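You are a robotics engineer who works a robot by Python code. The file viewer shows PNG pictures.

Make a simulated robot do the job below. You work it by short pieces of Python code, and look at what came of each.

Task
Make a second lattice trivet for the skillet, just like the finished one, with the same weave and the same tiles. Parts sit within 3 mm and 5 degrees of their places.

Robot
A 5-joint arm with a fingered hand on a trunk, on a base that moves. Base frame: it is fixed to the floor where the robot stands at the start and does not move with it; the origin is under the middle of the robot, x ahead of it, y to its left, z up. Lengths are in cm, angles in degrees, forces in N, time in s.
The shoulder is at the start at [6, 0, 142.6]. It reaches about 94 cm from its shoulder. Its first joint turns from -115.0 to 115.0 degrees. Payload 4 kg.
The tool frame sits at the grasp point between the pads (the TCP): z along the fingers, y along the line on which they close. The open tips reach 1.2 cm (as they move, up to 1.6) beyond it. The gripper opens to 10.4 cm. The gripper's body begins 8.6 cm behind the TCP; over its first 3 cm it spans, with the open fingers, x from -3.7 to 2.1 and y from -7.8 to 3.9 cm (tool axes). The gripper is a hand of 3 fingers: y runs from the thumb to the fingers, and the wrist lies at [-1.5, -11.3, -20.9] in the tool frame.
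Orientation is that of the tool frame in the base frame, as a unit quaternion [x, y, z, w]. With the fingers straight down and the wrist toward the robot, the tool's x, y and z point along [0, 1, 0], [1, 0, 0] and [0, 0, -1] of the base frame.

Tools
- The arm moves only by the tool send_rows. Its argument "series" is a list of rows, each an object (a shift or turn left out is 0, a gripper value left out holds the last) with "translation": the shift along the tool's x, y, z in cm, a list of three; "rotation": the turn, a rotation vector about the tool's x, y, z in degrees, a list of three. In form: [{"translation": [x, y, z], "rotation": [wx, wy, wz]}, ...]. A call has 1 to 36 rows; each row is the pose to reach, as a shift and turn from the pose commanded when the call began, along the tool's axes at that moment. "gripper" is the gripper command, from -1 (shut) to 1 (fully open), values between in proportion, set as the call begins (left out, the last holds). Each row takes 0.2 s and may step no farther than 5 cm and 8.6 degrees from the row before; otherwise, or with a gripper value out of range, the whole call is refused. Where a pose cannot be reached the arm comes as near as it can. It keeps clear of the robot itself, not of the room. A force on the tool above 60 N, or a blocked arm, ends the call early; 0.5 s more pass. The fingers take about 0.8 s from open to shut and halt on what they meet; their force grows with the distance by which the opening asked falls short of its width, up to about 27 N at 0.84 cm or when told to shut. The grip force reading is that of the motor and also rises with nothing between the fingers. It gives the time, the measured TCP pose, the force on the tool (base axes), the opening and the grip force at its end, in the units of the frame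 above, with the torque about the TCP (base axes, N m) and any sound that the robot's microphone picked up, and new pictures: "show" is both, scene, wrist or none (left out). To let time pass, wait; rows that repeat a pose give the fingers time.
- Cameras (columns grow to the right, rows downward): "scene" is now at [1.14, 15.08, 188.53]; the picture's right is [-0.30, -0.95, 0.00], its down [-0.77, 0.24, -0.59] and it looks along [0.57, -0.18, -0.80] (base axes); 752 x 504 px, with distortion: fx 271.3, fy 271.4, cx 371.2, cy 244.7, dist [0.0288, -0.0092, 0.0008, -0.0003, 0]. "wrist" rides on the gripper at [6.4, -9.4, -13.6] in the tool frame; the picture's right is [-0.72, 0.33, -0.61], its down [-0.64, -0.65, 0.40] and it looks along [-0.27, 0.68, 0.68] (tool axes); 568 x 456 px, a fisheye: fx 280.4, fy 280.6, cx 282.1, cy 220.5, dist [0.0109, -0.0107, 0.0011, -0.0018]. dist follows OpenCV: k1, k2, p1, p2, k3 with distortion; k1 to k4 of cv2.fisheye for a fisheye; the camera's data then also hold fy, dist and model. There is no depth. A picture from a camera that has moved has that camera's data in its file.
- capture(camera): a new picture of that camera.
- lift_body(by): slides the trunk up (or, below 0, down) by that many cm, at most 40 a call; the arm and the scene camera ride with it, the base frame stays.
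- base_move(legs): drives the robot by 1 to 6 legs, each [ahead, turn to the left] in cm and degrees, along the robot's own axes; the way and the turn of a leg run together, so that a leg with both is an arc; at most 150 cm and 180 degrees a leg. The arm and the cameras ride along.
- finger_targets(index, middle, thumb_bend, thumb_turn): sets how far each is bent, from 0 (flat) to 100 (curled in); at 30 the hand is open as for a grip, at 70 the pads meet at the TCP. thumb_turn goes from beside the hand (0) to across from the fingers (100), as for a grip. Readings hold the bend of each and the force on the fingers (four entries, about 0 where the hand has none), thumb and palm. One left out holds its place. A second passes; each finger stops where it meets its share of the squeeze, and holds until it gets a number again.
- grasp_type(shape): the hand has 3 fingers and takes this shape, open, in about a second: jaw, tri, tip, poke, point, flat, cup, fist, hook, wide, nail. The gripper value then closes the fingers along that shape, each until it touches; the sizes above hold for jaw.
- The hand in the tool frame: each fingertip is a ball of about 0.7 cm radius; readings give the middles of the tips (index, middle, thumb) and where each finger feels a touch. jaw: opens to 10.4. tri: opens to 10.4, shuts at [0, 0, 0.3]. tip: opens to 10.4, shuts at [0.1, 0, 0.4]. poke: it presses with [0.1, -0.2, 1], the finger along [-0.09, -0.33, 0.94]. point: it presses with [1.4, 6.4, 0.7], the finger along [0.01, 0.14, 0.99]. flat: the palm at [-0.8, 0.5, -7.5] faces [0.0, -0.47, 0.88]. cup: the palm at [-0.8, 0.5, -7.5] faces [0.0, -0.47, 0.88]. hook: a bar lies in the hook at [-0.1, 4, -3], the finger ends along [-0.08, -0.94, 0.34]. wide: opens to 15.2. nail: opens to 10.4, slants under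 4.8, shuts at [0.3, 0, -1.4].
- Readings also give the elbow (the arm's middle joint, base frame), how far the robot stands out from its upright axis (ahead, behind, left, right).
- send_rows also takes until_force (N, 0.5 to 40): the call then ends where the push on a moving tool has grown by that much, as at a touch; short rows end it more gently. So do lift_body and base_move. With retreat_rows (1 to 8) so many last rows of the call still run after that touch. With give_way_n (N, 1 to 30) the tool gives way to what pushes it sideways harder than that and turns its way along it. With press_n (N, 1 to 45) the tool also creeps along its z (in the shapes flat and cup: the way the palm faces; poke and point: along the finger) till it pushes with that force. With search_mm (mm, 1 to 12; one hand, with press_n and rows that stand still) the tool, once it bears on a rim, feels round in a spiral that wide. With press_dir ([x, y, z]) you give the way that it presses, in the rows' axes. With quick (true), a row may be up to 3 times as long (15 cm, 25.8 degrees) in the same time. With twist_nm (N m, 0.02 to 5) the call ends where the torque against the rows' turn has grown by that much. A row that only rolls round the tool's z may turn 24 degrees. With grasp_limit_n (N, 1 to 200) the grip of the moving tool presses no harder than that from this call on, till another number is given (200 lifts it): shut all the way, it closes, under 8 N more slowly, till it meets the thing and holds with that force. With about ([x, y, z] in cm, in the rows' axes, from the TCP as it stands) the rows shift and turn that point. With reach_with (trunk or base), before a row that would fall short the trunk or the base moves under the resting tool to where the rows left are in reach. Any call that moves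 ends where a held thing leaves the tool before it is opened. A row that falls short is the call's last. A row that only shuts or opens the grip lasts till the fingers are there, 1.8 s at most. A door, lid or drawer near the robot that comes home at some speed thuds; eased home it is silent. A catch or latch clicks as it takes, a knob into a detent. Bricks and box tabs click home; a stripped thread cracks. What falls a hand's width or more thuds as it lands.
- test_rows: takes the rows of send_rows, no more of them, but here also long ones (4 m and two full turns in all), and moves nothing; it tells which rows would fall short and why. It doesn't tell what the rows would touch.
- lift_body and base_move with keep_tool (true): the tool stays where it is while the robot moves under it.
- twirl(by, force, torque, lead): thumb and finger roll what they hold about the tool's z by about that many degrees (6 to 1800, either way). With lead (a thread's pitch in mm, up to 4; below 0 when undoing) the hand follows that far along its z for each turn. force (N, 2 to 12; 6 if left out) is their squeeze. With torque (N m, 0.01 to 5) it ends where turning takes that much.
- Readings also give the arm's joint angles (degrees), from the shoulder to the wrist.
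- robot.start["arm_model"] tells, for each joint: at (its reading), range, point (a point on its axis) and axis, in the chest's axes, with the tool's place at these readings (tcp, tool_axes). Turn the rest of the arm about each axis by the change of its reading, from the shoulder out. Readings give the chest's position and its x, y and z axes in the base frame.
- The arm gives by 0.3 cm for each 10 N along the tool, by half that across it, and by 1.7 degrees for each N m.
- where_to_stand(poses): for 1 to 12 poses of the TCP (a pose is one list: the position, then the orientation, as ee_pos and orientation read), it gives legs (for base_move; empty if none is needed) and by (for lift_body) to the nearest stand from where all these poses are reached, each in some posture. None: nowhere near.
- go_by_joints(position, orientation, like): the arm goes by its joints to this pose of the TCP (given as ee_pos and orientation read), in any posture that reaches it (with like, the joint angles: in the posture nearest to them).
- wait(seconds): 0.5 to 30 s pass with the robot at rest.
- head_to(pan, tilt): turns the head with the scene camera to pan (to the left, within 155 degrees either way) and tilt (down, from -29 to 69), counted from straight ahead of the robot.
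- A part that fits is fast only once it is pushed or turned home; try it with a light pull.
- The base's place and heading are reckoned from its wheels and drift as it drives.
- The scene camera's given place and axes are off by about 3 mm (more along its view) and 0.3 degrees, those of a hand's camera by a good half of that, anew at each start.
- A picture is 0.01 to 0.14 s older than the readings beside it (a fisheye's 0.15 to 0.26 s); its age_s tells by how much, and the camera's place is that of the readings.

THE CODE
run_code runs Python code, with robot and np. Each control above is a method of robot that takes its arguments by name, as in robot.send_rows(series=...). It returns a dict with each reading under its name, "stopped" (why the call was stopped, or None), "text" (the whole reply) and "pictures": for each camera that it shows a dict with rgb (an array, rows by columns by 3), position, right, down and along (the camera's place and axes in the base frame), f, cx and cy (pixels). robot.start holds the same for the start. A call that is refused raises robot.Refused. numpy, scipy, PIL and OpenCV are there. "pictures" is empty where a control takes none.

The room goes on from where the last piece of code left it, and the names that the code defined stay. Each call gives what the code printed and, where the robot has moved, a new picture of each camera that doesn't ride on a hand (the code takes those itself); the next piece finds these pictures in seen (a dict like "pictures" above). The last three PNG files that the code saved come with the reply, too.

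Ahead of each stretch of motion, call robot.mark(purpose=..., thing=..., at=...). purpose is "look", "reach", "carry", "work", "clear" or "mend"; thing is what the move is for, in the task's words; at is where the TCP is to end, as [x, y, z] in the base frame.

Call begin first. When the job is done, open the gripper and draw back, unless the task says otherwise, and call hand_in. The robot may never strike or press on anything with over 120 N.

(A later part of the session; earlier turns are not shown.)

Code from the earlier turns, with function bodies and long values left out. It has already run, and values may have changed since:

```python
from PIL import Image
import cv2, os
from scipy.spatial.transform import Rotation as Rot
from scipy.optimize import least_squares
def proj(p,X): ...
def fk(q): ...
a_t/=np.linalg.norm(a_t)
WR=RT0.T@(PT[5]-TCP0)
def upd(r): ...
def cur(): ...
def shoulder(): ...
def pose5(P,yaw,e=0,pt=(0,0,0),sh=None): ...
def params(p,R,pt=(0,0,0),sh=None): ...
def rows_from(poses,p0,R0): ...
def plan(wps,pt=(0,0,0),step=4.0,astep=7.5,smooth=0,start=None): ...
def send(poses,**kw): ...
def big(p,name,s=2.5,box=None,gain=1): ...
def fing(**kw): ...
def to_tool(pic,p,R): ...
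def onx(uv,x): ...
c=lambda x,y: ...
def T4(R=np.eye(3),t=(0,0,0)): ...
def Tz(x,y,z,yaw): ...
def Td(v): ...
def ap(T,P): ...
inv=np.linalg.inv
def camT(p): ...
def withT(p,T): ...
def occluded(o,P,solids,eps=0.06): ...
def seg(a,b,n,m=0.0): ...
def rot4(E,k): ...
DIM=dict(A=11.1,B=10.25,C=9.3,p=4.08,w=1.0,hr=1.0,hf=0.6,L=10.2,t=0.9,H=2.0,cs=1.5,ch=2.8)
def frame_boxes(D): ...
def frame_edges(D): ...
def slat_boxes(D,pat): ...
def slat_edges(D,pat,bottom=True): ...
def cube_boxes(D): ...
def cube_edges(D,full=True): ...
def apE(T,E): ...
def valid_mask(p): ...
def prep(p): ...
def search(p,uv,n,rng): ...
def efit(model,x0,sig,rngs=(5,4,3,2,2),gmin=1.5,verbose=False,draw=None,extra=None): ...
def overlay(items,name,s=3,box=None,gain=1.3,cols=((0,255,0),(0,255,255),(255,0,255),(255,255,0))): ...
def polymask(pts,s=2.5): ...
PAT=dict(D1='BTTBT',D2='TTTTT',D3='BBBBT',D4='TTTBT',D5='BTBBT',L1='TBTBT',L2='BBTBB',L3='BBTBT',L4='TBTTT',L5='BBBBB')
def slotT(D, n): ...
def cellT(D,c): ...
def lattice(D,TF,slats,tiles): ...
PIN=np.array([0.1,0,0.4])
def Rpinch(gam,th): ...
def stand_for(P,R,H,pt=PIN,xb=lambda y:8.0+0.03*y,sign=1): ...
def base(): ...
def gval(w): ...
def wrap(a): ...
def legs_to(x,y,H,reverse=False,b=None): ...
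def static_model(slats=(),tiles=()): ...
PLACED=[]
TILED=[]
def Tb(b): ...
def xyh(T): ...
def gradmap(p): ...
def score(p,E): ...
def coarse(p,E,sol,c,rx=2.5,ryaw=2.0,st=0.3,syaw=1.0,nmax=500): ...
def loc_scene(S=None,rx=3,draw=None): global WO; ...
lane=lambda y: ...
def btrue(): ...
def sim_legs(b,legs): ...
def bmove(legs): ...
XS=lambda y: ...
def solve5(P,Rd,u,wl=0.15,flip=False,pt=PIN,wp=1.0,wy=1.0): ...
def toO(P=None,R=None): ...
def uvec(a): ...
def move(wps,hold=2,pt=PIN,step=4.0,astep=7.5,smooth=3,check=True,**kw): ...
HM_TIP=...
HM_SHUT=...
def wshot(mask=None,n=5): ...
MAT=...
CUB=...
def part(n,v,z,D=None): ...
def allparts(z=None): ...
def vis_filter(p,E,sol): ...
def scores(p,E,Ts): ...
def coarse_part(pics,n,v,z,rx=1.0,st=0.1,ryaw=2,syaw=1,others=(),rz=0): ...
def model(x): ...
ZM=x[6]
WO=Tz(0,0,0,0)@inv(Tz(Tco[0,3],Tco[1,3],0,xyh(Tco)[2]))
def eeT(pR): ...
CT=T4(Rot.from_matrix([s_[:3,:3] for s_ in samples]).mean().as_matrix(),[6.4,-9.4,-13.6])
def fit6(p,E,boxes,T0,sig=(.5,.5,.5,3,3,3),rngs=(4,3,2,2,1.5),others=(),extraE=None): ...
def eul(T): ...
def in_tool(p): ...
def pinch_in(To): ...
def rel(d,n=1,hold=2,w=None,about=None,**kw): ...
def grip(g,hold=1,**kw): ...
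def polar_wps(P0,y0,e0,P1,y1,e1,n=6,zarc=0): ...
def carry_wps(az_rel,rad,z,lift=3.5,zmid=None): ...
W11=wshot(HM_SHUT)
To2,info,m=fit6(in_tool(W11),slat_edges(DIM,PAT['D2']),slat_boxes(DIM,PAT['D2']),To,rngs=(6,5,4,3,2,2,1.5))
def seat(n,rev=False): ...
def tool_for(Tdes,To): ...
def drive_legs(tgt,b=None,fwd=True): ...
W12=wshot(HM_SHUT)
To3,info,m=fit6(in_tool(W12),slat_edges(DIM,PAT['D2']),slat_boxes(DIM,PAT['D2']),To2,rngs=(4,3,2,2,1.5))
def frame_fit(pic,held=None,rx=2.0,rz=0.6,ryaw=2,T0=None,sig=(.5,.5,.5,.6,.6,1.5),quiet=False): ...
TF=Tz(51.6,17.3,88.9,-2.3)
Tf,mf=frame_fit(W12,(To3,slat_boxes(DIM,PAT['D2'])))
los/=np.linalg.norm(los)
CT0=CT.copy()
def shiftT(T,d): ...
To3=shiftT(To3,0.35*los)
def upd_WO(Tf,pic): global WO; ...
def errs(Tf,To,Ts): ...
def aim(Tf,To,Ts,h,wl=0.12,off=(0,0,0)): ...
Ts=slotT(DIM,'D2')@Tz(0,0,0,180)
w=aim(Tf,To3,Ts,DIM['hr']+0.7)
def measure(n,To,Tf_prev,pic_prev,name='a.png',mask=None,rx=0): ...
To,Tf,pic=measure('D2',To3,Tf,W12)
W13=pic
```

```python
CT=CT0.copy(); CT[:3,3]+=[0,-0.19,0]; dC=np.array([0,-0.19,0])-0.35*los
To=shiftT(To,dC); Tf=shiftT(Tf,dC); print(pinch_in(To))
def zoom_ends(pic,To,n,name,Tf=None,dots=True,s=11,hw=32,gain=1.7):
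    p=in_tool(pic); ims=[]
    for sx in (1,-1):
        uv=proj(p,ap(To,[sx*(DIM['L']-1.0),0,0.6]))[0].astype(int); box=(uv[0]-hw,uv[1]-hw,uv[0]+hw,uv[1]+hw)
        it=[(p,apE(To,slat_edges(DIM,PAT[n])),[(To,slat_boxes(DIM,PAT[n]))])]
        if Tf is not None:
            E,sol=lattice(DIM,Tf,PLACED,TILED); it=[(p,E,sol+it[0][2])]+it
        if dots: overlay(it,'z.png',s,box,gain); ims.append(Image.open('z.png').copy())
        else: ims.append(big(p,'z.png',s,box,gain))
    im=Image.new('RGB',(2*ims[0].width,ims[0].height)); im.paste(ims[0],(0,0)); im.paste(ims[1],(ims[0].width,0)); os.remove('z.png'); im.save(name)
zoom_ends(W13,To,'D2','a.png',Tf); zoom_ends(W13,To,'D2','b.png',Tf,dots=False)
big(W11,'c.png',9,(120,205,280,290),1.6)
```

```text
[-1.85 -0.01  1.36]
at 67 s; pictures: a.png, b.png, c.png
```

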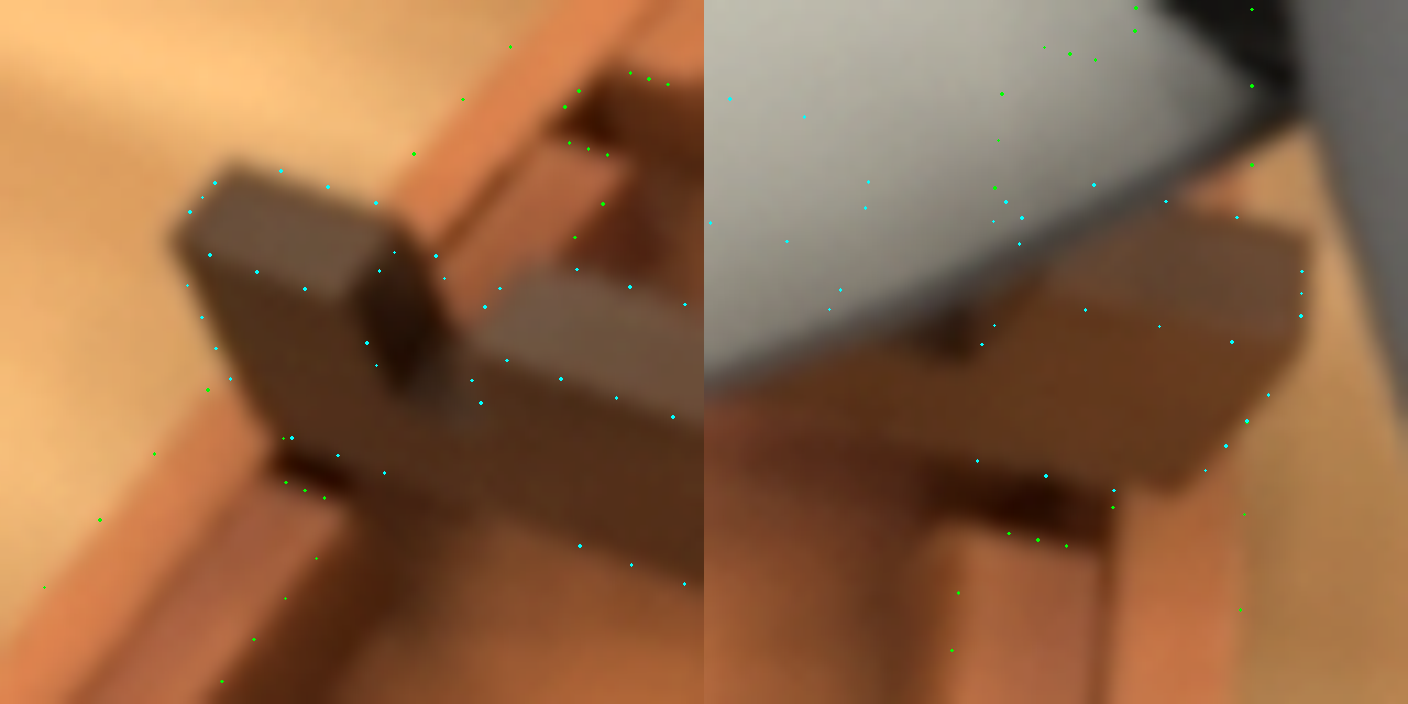

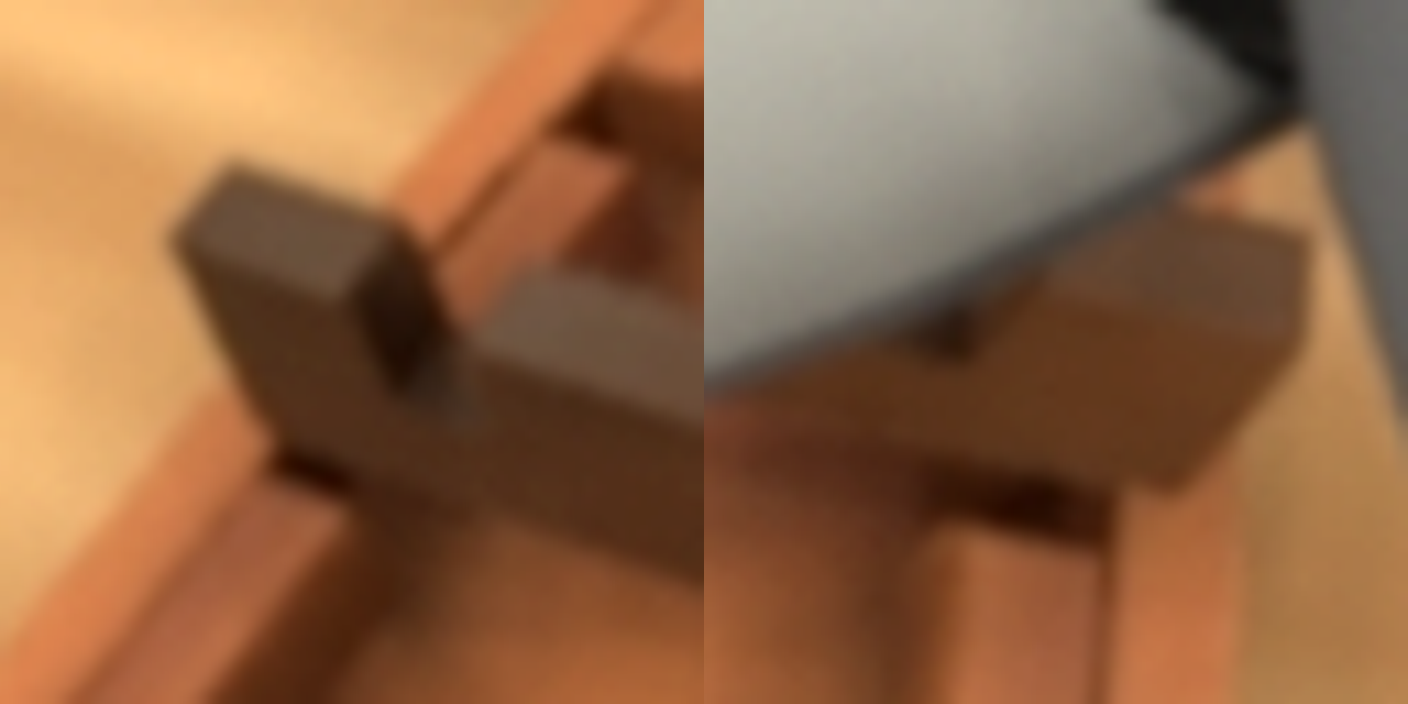

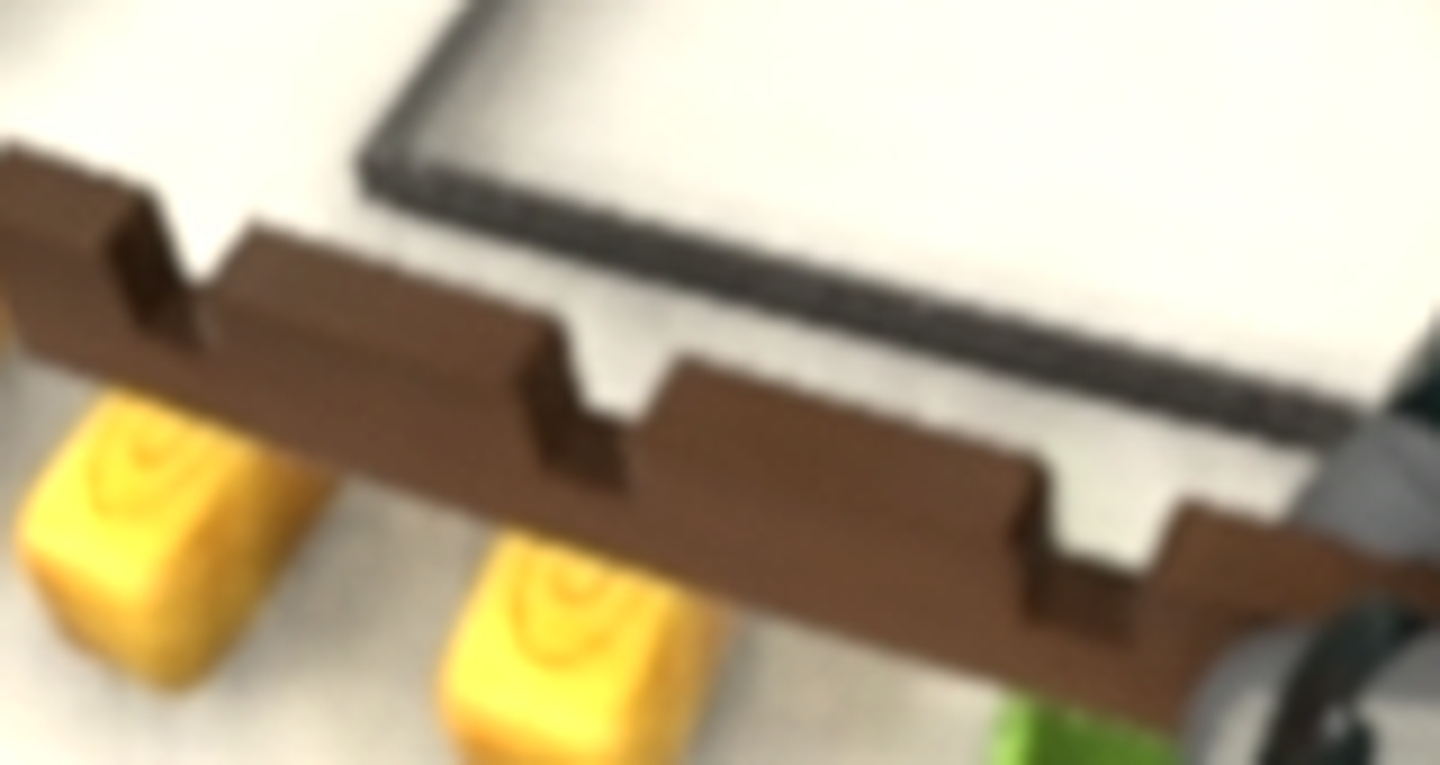

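```python
def slat_edges(D,pat,bottom=True):
    L,t,H,p,w=[D[k] for k in 'L t H p w'.split()]; w=w+0.05
    xs=[-L]+[v for i in range(5) for v in ((i-2)*p-w/2,(i-2)*p+w/2)]+[L]; E=[]
    for s in (-1,1):
        for j in range(0,11,2):
            n=4 if j in (0,10) else 6
            E.append(seg((xs[j],s*t/2,H),(xs[j+1],s*t/2,H),n,.25))
            if bottom: E.append(seg((xs[j],s*t/2,0),(xs[j+1],s*t/2,0),n,.25))
        E.append(seg((s*L,-t/2,H),(s*L,t/2,H),4,.18))
        if bottom:
            for u in (-1,1): E.append(seg((s*L,u*t/2,0),(s*L,u*t/2,H),6,.3))
        for i in range(5):
            x=(i-2)*p+s*w/2
            if pat[i]=='T': E.append(seg((x+s*.08,-t/2,H-.05),(x+s*.08,t/2,H-.05),2,.25))
            if bottom:
                z0,z1=(H/2+.1,H-.3) if pat[i]=='T' else (.3,H/2-.1)
                for u in (-1,1): E.append(seg((x,u*t/2,z0),(x,u*t/2,z1),2,.05))
    return np.vstack(E)
To,info,m=fit6(in_tool(W13),slat_edges(DIM,PAT['D2']),slat_boxes(DIM,PAT['D2']),To,rngs=(3,2,2,1.5),sig=(.1,.1,.1,1.5,1,1)); print(info['inl'],pinch_in(To))
errs(Tf,To,Ts)
w1=aim(Tf,To,Ts,DIM['hr']+0.35); w2=aim(Tf,To,Ts,0.35)
robot.mark(purpose='carry',thing='first dark slat',at=list(w2[0]))
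ps=plan([w1],PIN,0.3); ps=ps+[ps[-1]]+plan([w2],PIN,0.22,start=ps[-1]); ps+=[ps[-1]]*2
r=send(ps,until_force=2.0); print(r['mean force'] if 'mean force' in r else r['ft_force'],params(*cur(),PIN)[0],w2[0])
To,Tf,pic=measure('D2',To,Tf,W13); errs(Tf,To,Ts); W14=pic; zoom_ends(pic,To,'D2','b.png',dots=False)
```

```text
0.8723404255319149 [-1.86 -0.02  1.35]
slat vs slot: along -0.163 | +end side 0.045 up 1.64 | -end side 0.078 up 1.85 | lean -2.1
aim: lean -2.64 pitch 0.06 yaw -0.09, wrist dist 28.7
aim: lean -2.63 pitch 0.06 yaw -0.08, wrist dist 29.0
[-0.27, -0.15, -0.47] [49.69 14.83 90.97] [49.92 14.74 90.98]
slat: inl 0.83 n 94 pinch in slat [-1.96 -0.03  1.23] sd [0.02 0.03 0.03 0.68 0.31 0.21]
frame: score 0.77 inl 0.87 n 267 odo [53.84 16.32 89.27] [ 0.43  0.15 -2.97]
slat vs slot: along 0.322 | +end side 0.093 up 0.97 | -end side -0.027 up 0.12 | lean -3.4
at 69 s; pictures: scene, a.png, b.png
```

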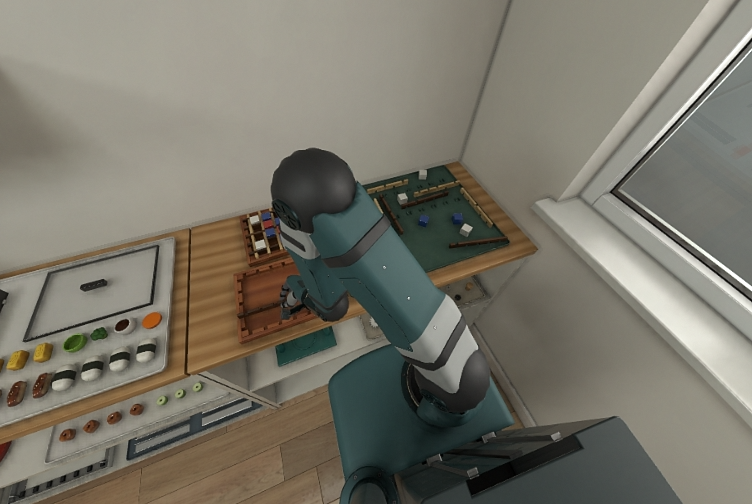

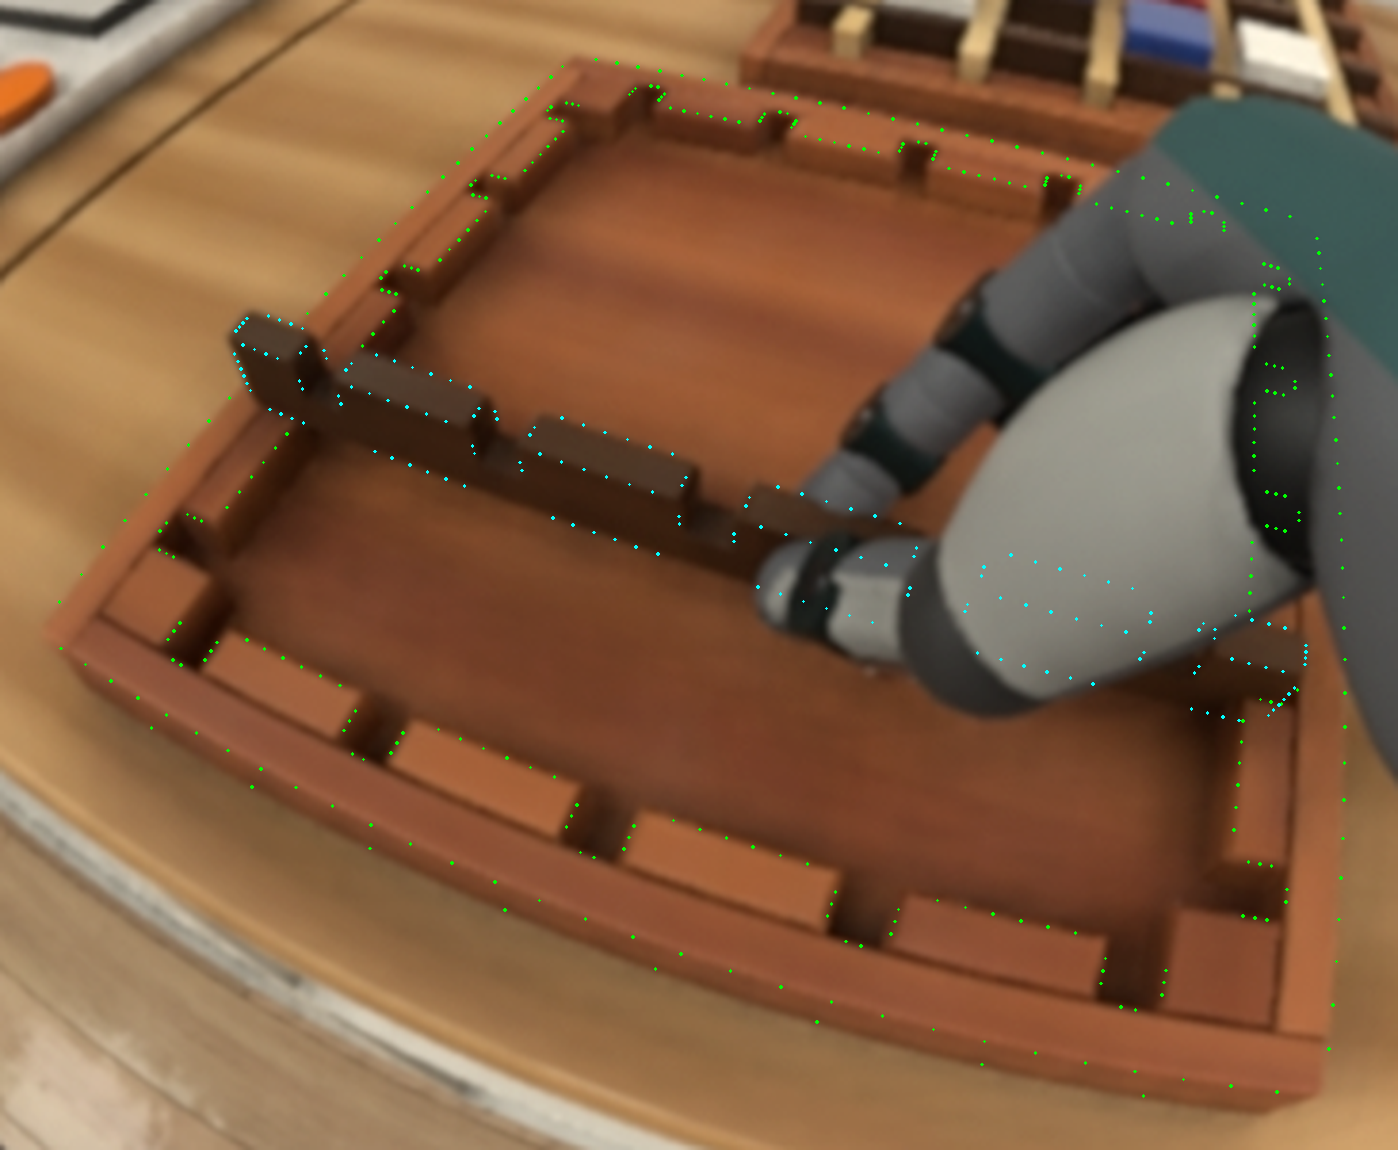

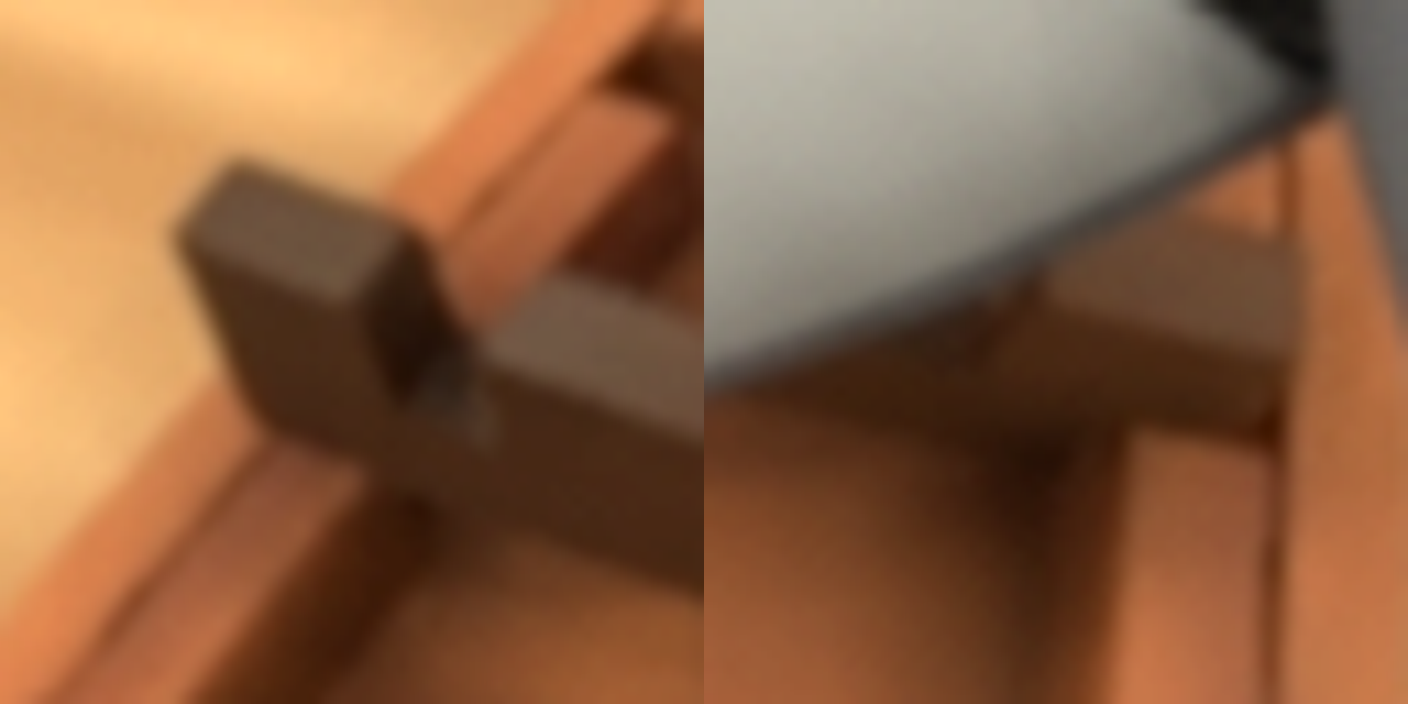

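```python
def dirs(Tf,Ts):
    return (eeT(cur())@Tf@Ts)[:3,:3]
Rs=dirs(Tf,Ts)
robot.mark(purpose='carry',thing='first dark slat',at=list(params(*cur(),PIN)[0]+Rs@[-0.28,-0.05,0]))
r=rel(Rs@[-0.28,-0.05,0],n=2,hold=2,until_force=3)
To,Tf,pic=measure('D2',To,Tf,W14); errs(Tf,To,Ts); W15=pic; zoom_ends(pic,To,'D2','b.png',dots=False)
```

```text
t 69.7 moved [ 0.15 -0.26 -0.02] z 90.95 F [0.06, -0.03, 0.39] ff [12.0, 0.0, 0.0, 0.0, 12.2, 0.1] w 0.49
slat: inl 0.85 n 96 pinch in slat [-1.96 -0.04  1.22] sd [0.02 0.02 0.03 0.66 0.31 0.2 ]
frame: score 0.76 inl 0.85 n 271 odo [53.99 16.36 89.25] [ 0.29  0.26 -2.8 ]
slat vs slot: along 0.033 | +end side 0.082 up 1.03 | -end side -0.036 up 0.09 | lean -3.9
at 70 s; pictures: scene, a.png, b.png
```

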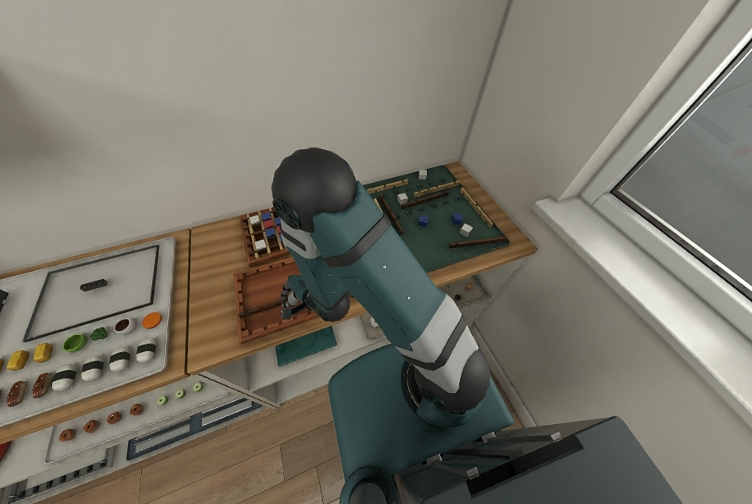

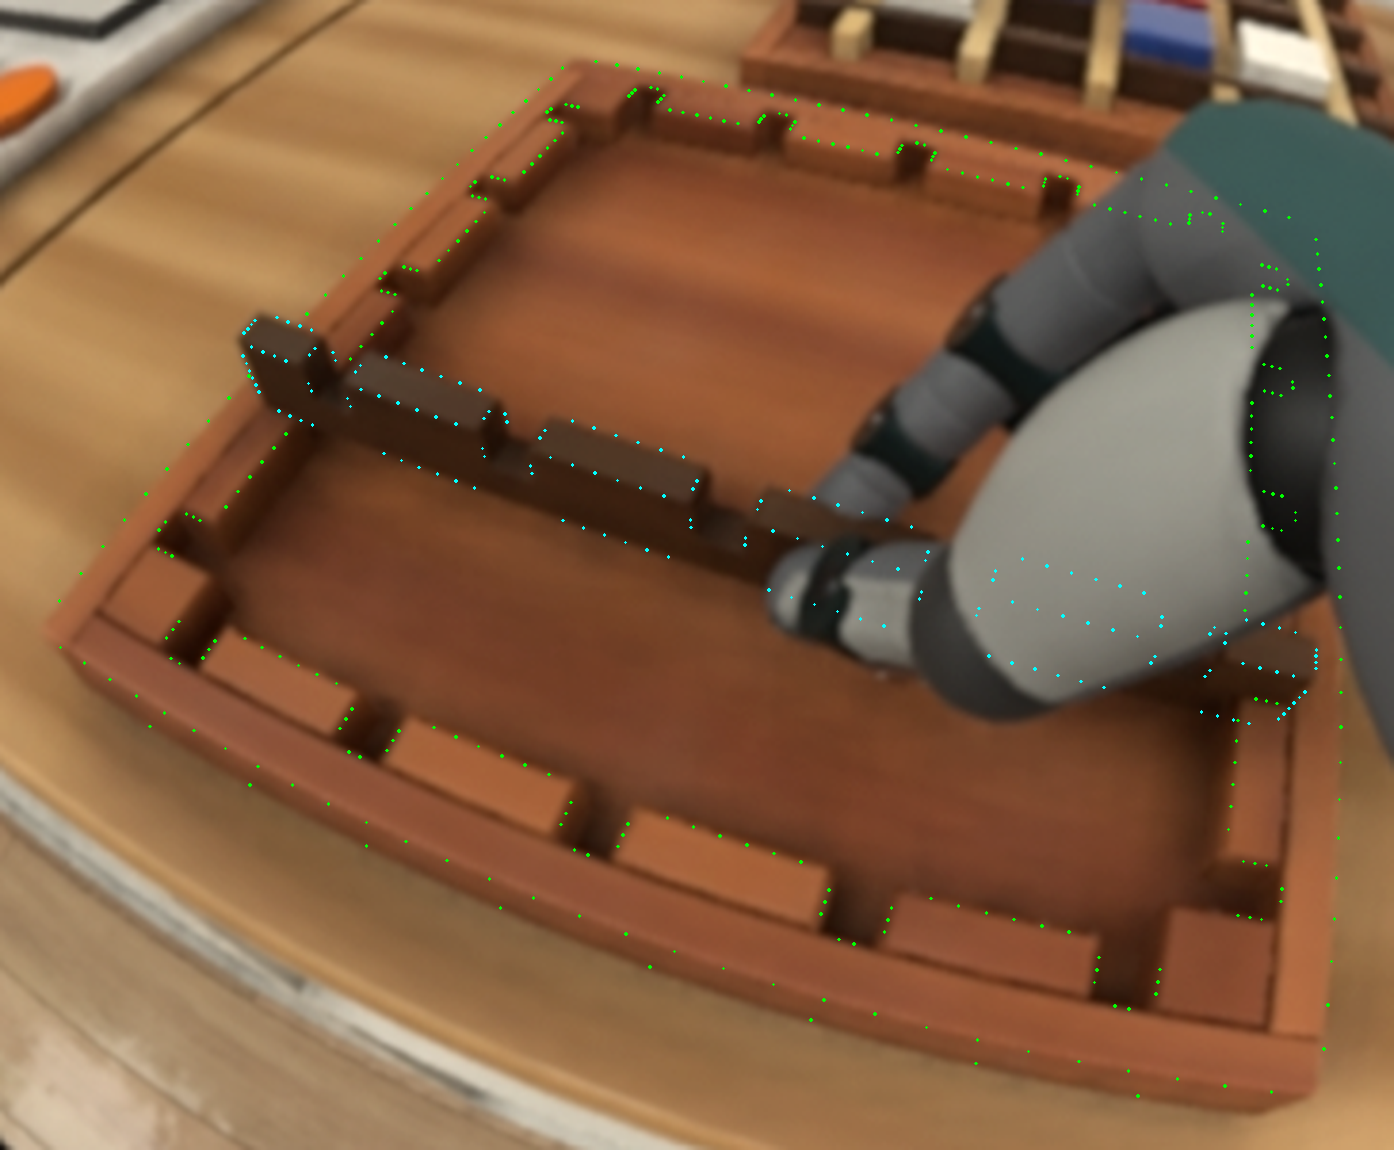

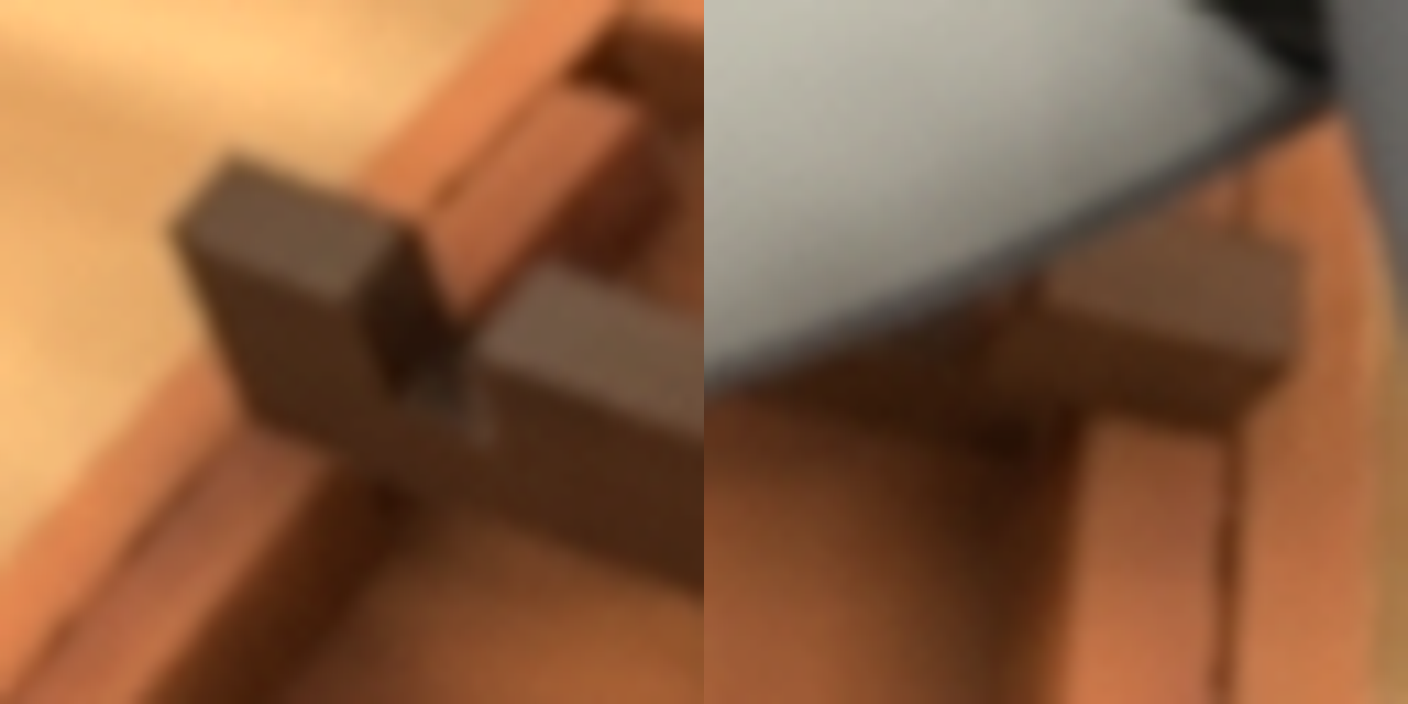

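```python
def relpath(ds,hold=2,**kw):
    p0,R0=cur(); ps=[(p0+np.array(d),R0) for d in ds]; r=send(ps+[ps[-1]]*hold,**kw); p1,R1=cur()
    print('t %.1f'%r['t'],'moved',p1-p0,'z %.2f'%(p1+R1@PIN)[2],'F',r.get('mean force',r['ft_force']),'ff',r['finger forces'],'w',r['grip_width']); return r
Rs=dirs(Tf,Ts)
r=relpath([Rs@v for v in ([-.02,-.08,0],[-.02,-.08,0],[-.02,-.08,-.12],[-.02,-.08,-.24],[-.02,-.08,-.36])],until_force=2.5)
To,Tf,pic=measure('D2',To,Tf,W15); errs(Tf,To,Ts); W16=pic; zoom_ends(pic,To,'D2','b.png',dots=False)
```

```text
t 71.3 moved [ 0.02 -0.02 -0.54] z 90.40 F [-0.25, 0.16, 0.03] ff [12.5, 0.0, 0.1, 0.0, 12.5, 0.1] w 0.47
slat: inl 0.93 n 89 pinch in slat [-1.95 -0.02  1.22] sd [0.02 0.03 0.04 0.68 0.28 0.19]
frame: score 0.76 inl 0.85 n 274 odo [53.9  16.3  89.15] [ 0.26  0.13 -2.83]
slat vs slot: along 0.014 | +end side -0.138 up 0.08 | -end side -0.093 up 0.01 | lean -3.4
at 71 s; pictures: scene, a.png, b.png
```

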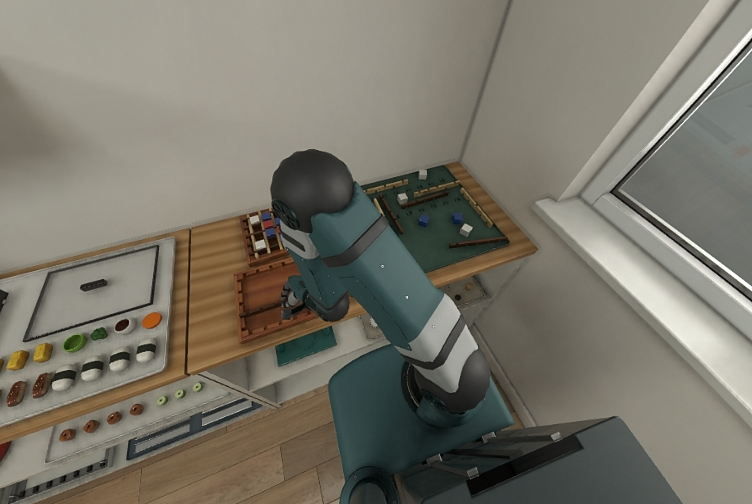

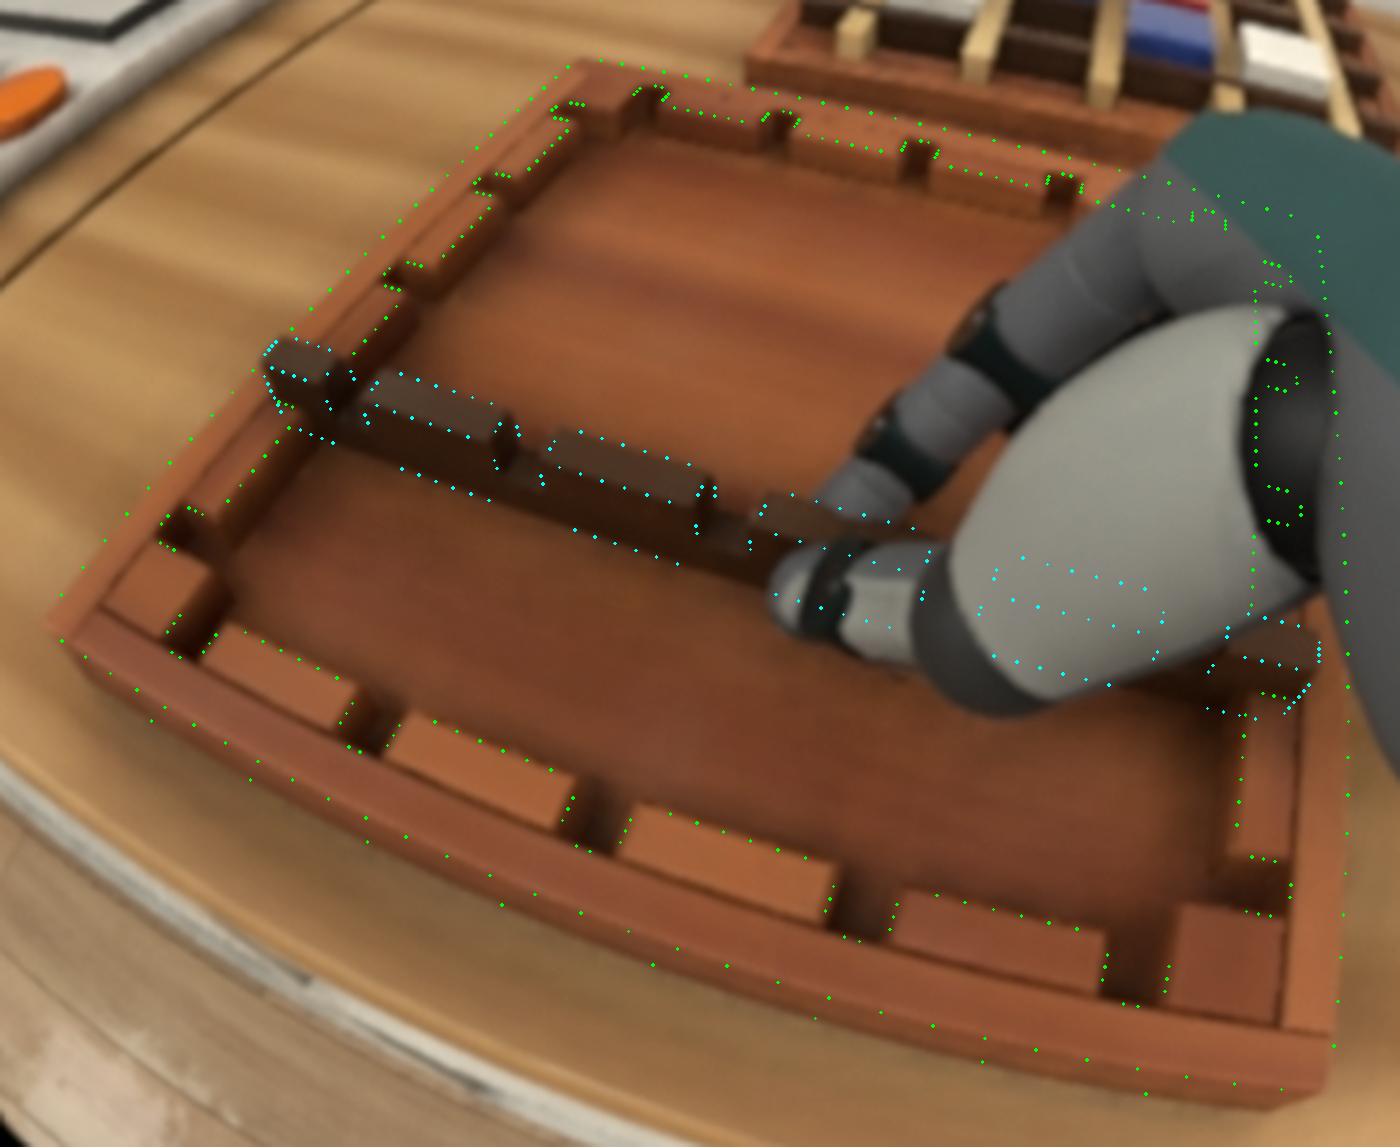

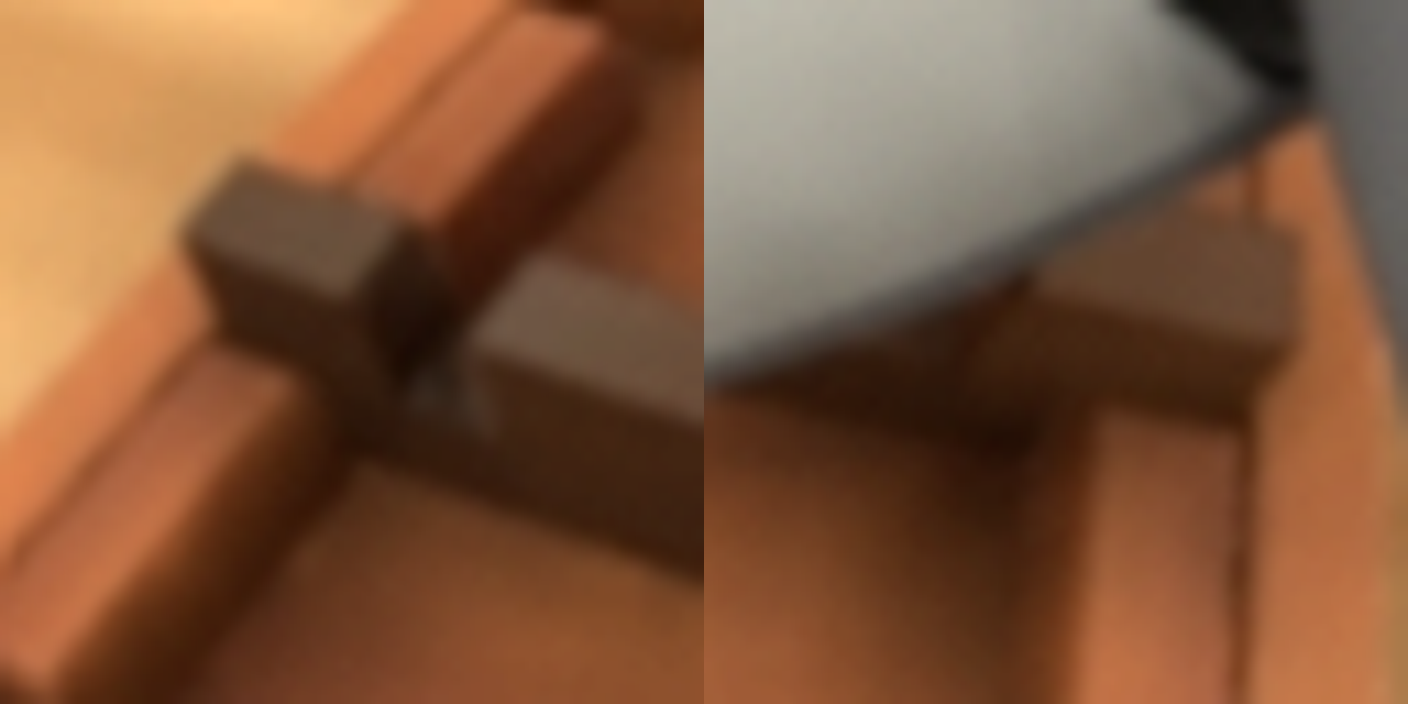

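```python
def prof(total,vmax=1.0,acc=0.45,dec=0.22):
    ds=np.linspace(0,total,2001); v=np.minimum(vmax,np.minimum(np.sqrt(2*acc*ds+1e-4),np.sqrt(2*dec*(total-ds)+1e-4)))
    t=np.r_[0,np.cumsum(np.diff(ds)/(.5*(v[1:]+v[:-1])))]; n=max(1,int(np.ceil(t[-1]-0.05)))
    return np.interp(np.linspace(0,t[-1],n+1)[1:],t,ds)
def plan(wps,pt=(0,0,0),step=4.6,astep=8.2,smooth=0,start=None,ease=True):
    p0,R0=cur() if start is None else start
    P,yaw,e,_,_=params(p0,R0,pt)
    K=[np.r_[P,yaw,e]]+[np.r_[np.array(w[0],float),w[1],w[2]] for w in wps]
    k0=np.round((K[1][3]-K[0][3])/360)*360
    for k in K[1:]: k[3]-=k0
    dense=[K[0]]; pts=[K[0]]
    for i in range(1,len(K)):
        if smooth and i<len(K)-1:
            a,b,c=K[i-1],K[i],K[i+1]
            la=max(np.linalg.norm((b-a)[:3]),1e-6); lc=max(np.linalg.norm((c-b)[:3]),1e-6)
            s0=b+(a-b)*min(.5,smooth/la); s1=b+(c-b)*min(.5,smooth/lc)
            for t in np.linspace(0,1,7): pts.append((1-t)**2*s0+2*t*(1-t)*b+t*t*s1)
        else: pts.append(K[i])
    for a,b in zip(pts[:-1],pts[1:]):
        n=int(max(np.linalg.norm((b-a)[:3])/0.6,np.abs((b-a)[3:]).max()/1.0))+1
        dense+=[a+(b-a)*t for t in np.linspace(0,1,n+1)[1:]]
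    sh=shoulder(); D=[pose5(k[:3],k[3],k[4],pt,sh) for k in dense]
    cost=[0]
    for (pa,Ra),(pb,Rb) in zip(D[:-1],D[1:]):
        cost.append(cost[-1]+max(np.linalg.norm(pb-pa)/step,np.degrees(np.arccos(np.clip((np.trace(Ra.T@Rb)-1)/2,-1,1)))/astep)+1e-9)
    cost=np.array(cost); dense=np.array(dense); n=max(1,int(np.ceil(cost[-1]-1e-3)))
    out=[]
    for c in (prof(cost[-1]) if ease else np.linspace(0,cost[-1],n+1)[1:]):
        k=np.array([np.interp(c,cost,dense[:,j]) for j in range(5)]); out.append(pose5(k[:3],k[3],k[4],pt,sh))
    return out
def curp():
    P,yaw,e,_,_=params(*cur(),PIN); return pose5(P,yaw,e,PIN)
def run(ps,check=True,**kw):
    ref=curp()
    chunks=[ps[i:i+36] for i in range(0,len(ps),36)]
    if check:
        sub=ps if len(ps)<=36 else ps[::2]+[ps[-1]]
        t=robot.test_rows(series=rows_from(sub,*ref))['text']
        if not t.startswith('every row'): print(t); raise Exception('not in reach')
    for i,c in enumerate(chunks):
        r=upd(robot.send_rows(series=rows_from(c,*ref),**kw)); ref=c[-1]; kw.pop('gripper',None)
        if r['stopped']: print('STOPPED',r['stopped']); break
    return r
def move(wps,hold=2,pt=PIN,step=4.6,astep=8.2,smooth=3,ease=True,**kw):
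    ps=plan(wps,pt,step,astep,smooth,ease=ease); r=run(ps+[ps[-1]]*hold,**kw); P,yaw,e,az,d=params(*cur(),pt)
    print('t %.1f'%r['t'],'rows',len(ps),'at',P,'err',P-np.array(wps[-1][0]),'yaw %.2f e %.2f'%(wrap(yaw-wps[-1][1]),e-wps[-1][2]),'F',r.get('mean force',r['ft_force']),'ff',r['finger forces'],'w',r['grip_width'])
    return r
print('pinch normal in tool',-To2[:3,1],-To3[:3,1],-To[:3,1])
upd_WO(Tf,W16); TF[2,3]=89.2
P,yaw,e,az,d=params(*cur(),PIN)
robot.mark(purpose='clear',thing='first dark slat',at=list(P+[0,0,5]))
r=grip(gval(1.75))
r=move([(P+[0,0,5],yaw,e)],hold=1)
pic=wshot(HM_TIP); W17=pic; PLACED.append('D2')
Tf,mf=frame_fit(pic,rx=0.4,rz=0.3,ryaw=0)
To,info,m=fit6(in_tool(pic),slat_edges(DIM,PAT['D2']),slat_boxes(DIM,PAT['D2']),Tf@Ts,rngs=(3,2,2,1.5),others=[(Tf,frame_boxes(DIM))]); errs(Tf,To,Ts); overlay(mf+m,'a.png')
```

```text
pinch normal in tool [0.07 1.   0.04] [0.04 1.   0.04] [0.05 1.   0.04]
base true [ 5.13 -9.75 -5.57] frame z 89.15
t 72.6 None w 1.87 gf 0.0 ff [0.0, 0.0, 0.0, 0.1, 0.0, 0.0] tips [[0.0, 1.58, 0.43], [-0.84, -0.4, -5.31], [0.04, -1.78, 0.33]] F [-0.06, 0.05, 0.05]
t 74.5 rows 4 at [50.1  14.37 95.61] err [ 0.24 -0.18  0.21] yaw -0.31 e -0.04 F [-1.0, 0.9, -0.1] ff [0.1, 0.0, 0.0, 0.0, 0.0, 0.0] w 1.88
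frame: score 0.73 inl 0.82 n 325 odo [54.03 16.2  89.27] [ 0.12  0.19 -2.97]
slat vs slot: along 0.004 | +end side -0.138 up -0.09 | -end side -0.065 up -0.00 | lean 0.3
at 75 s; pictures: scene, a.png
```

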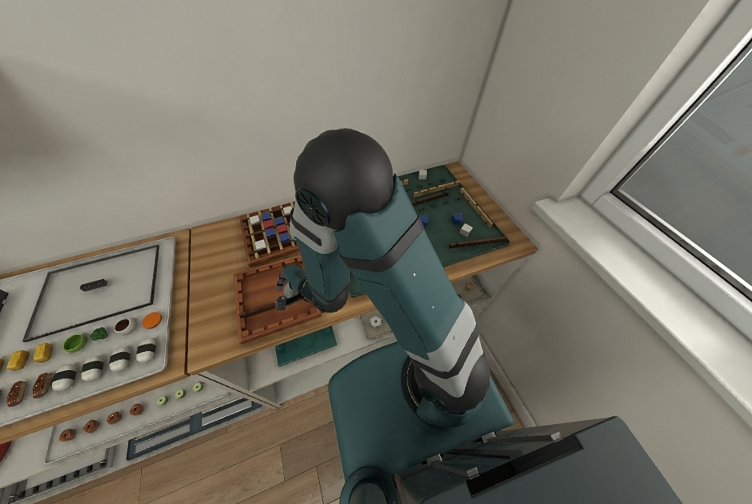

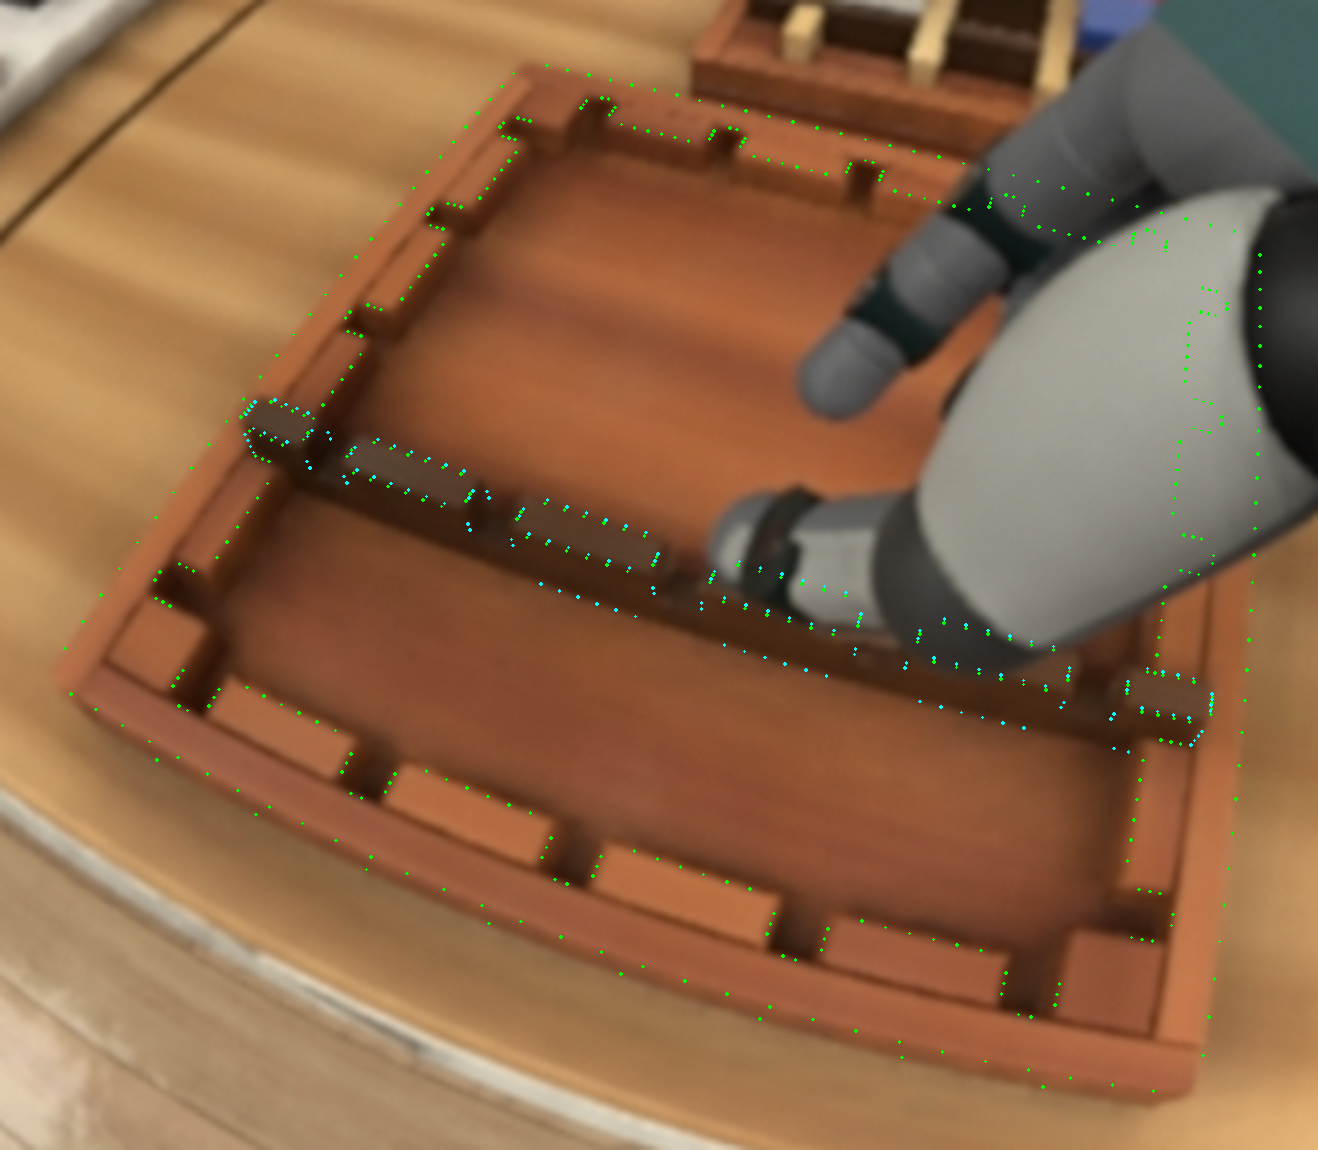

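```python
nn=np.array([0.055,1,0.035]); nn/=np.linalg.norm(nn); ax=np.cross([0,1,0],nn); RN=Rot.from_rotvec(ax/np.linalg.norm(ax)*np.arccos(nn[1])).as_matrix()
def Rgrip(gam,th): return Rpinch(gam,th)@RN.T
def theta_for(P,gam,flip=False,RG=None):
    RG=RG or Rgrip; sh=shoulder()
    def f(th):
        R=RG(gam,th[0]); a=R@a_t; w=np.array(P)+R@(WR-PIN); d=(w-sh)[:2]*(-1 if flip else 1)
        return [wrap(np.degrees(np.arctan2(a[1],a[0])-np.arctan2(d[1],d[0])))]
    s=least_squares(f,[0.],bounds=(-70,70)); return s.x[0]
def partT(n):
    v={**MAT,**CUB}[n]; return inv(WO)@Tz(v[0],v[1],ZM,v[2])
def pick_pose(T,gam,s=-1.7,depth=0.55,up=0,flip=False,th=None):
    """T: slat in the reported frame; s: pinch place along tool +x from the slat's middle"""
    g=xyh(T)[2]+90; g=g+180*np.round((gam-g)/180); u=uvec(g+90)
    P=T[:3,3]+u*s+[0,0,DIM['H']-depth]
    th0=theta_for(P,g,flip); th=th0 if th is None else th
    yaw,e,er,d=solve5(P+[0,0,up],Rgrip(g,th),u); print('theta %.1f (free %.1f) lean %.1f wrist dist %.1f'%(th,th0,er[0],d),P)
    return (P+[0,0,up],yaw,e)
def swing(w1,lift=0,zarc=1.5,n=6):
    """waypoints round the shoulder from here to w1, the roll going through its middle"""
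    P,yaw,e,az,d=params(*cur(),PIN); P1,y1,e1=w1
    _,y1,_,az1,_=params(*pose5(P1,y1,e1,PIN),PIN); y1=y1-az1+az+wrap(az1-az)
    P0=P+[0,0,lift]; return ([(P0,yaw,e)] if lift else [])+polar_wps(P0,yaw,e,P1,y1,e1,n=n,zarc=zarc)
upd_WO(Tf,W17)
w=pick_pose(partT('L4'),0,up=5)
robot.mark(purpose='reach',thing='light slat (second of the weave)',at=list(w[0]))
r=move(swing(w),hold=3)
W18=wshot(HM_TIP)
E,sol=allparts(); MATDONE=MAT.pop('D2'); E,sol=allparts()
overlay([(withT(W18,WO@eeT(cur())@CT),E,sol)],'a.png',2.5,(0,0,568,456))
```

```text
base true [ 5.06 -9.76 -5.43] frame z 89.27
theta -27.5 (free -27.5) lean 0.0 wrist dist 61.3 [ 74.91 -54.94  89.71]
t 80.0 rows 21 at [ 75.47 -54.57  94.07] err [ 0.56  0.37 -0.64] yaw 0.37 e 0.06 F [0.04, -0.34, -0.03] ff [0.0, 0.0, 0.1, 0.1, 0.0, 0.1] w 1.88
at 80 s; pictures: scene, a.png
```

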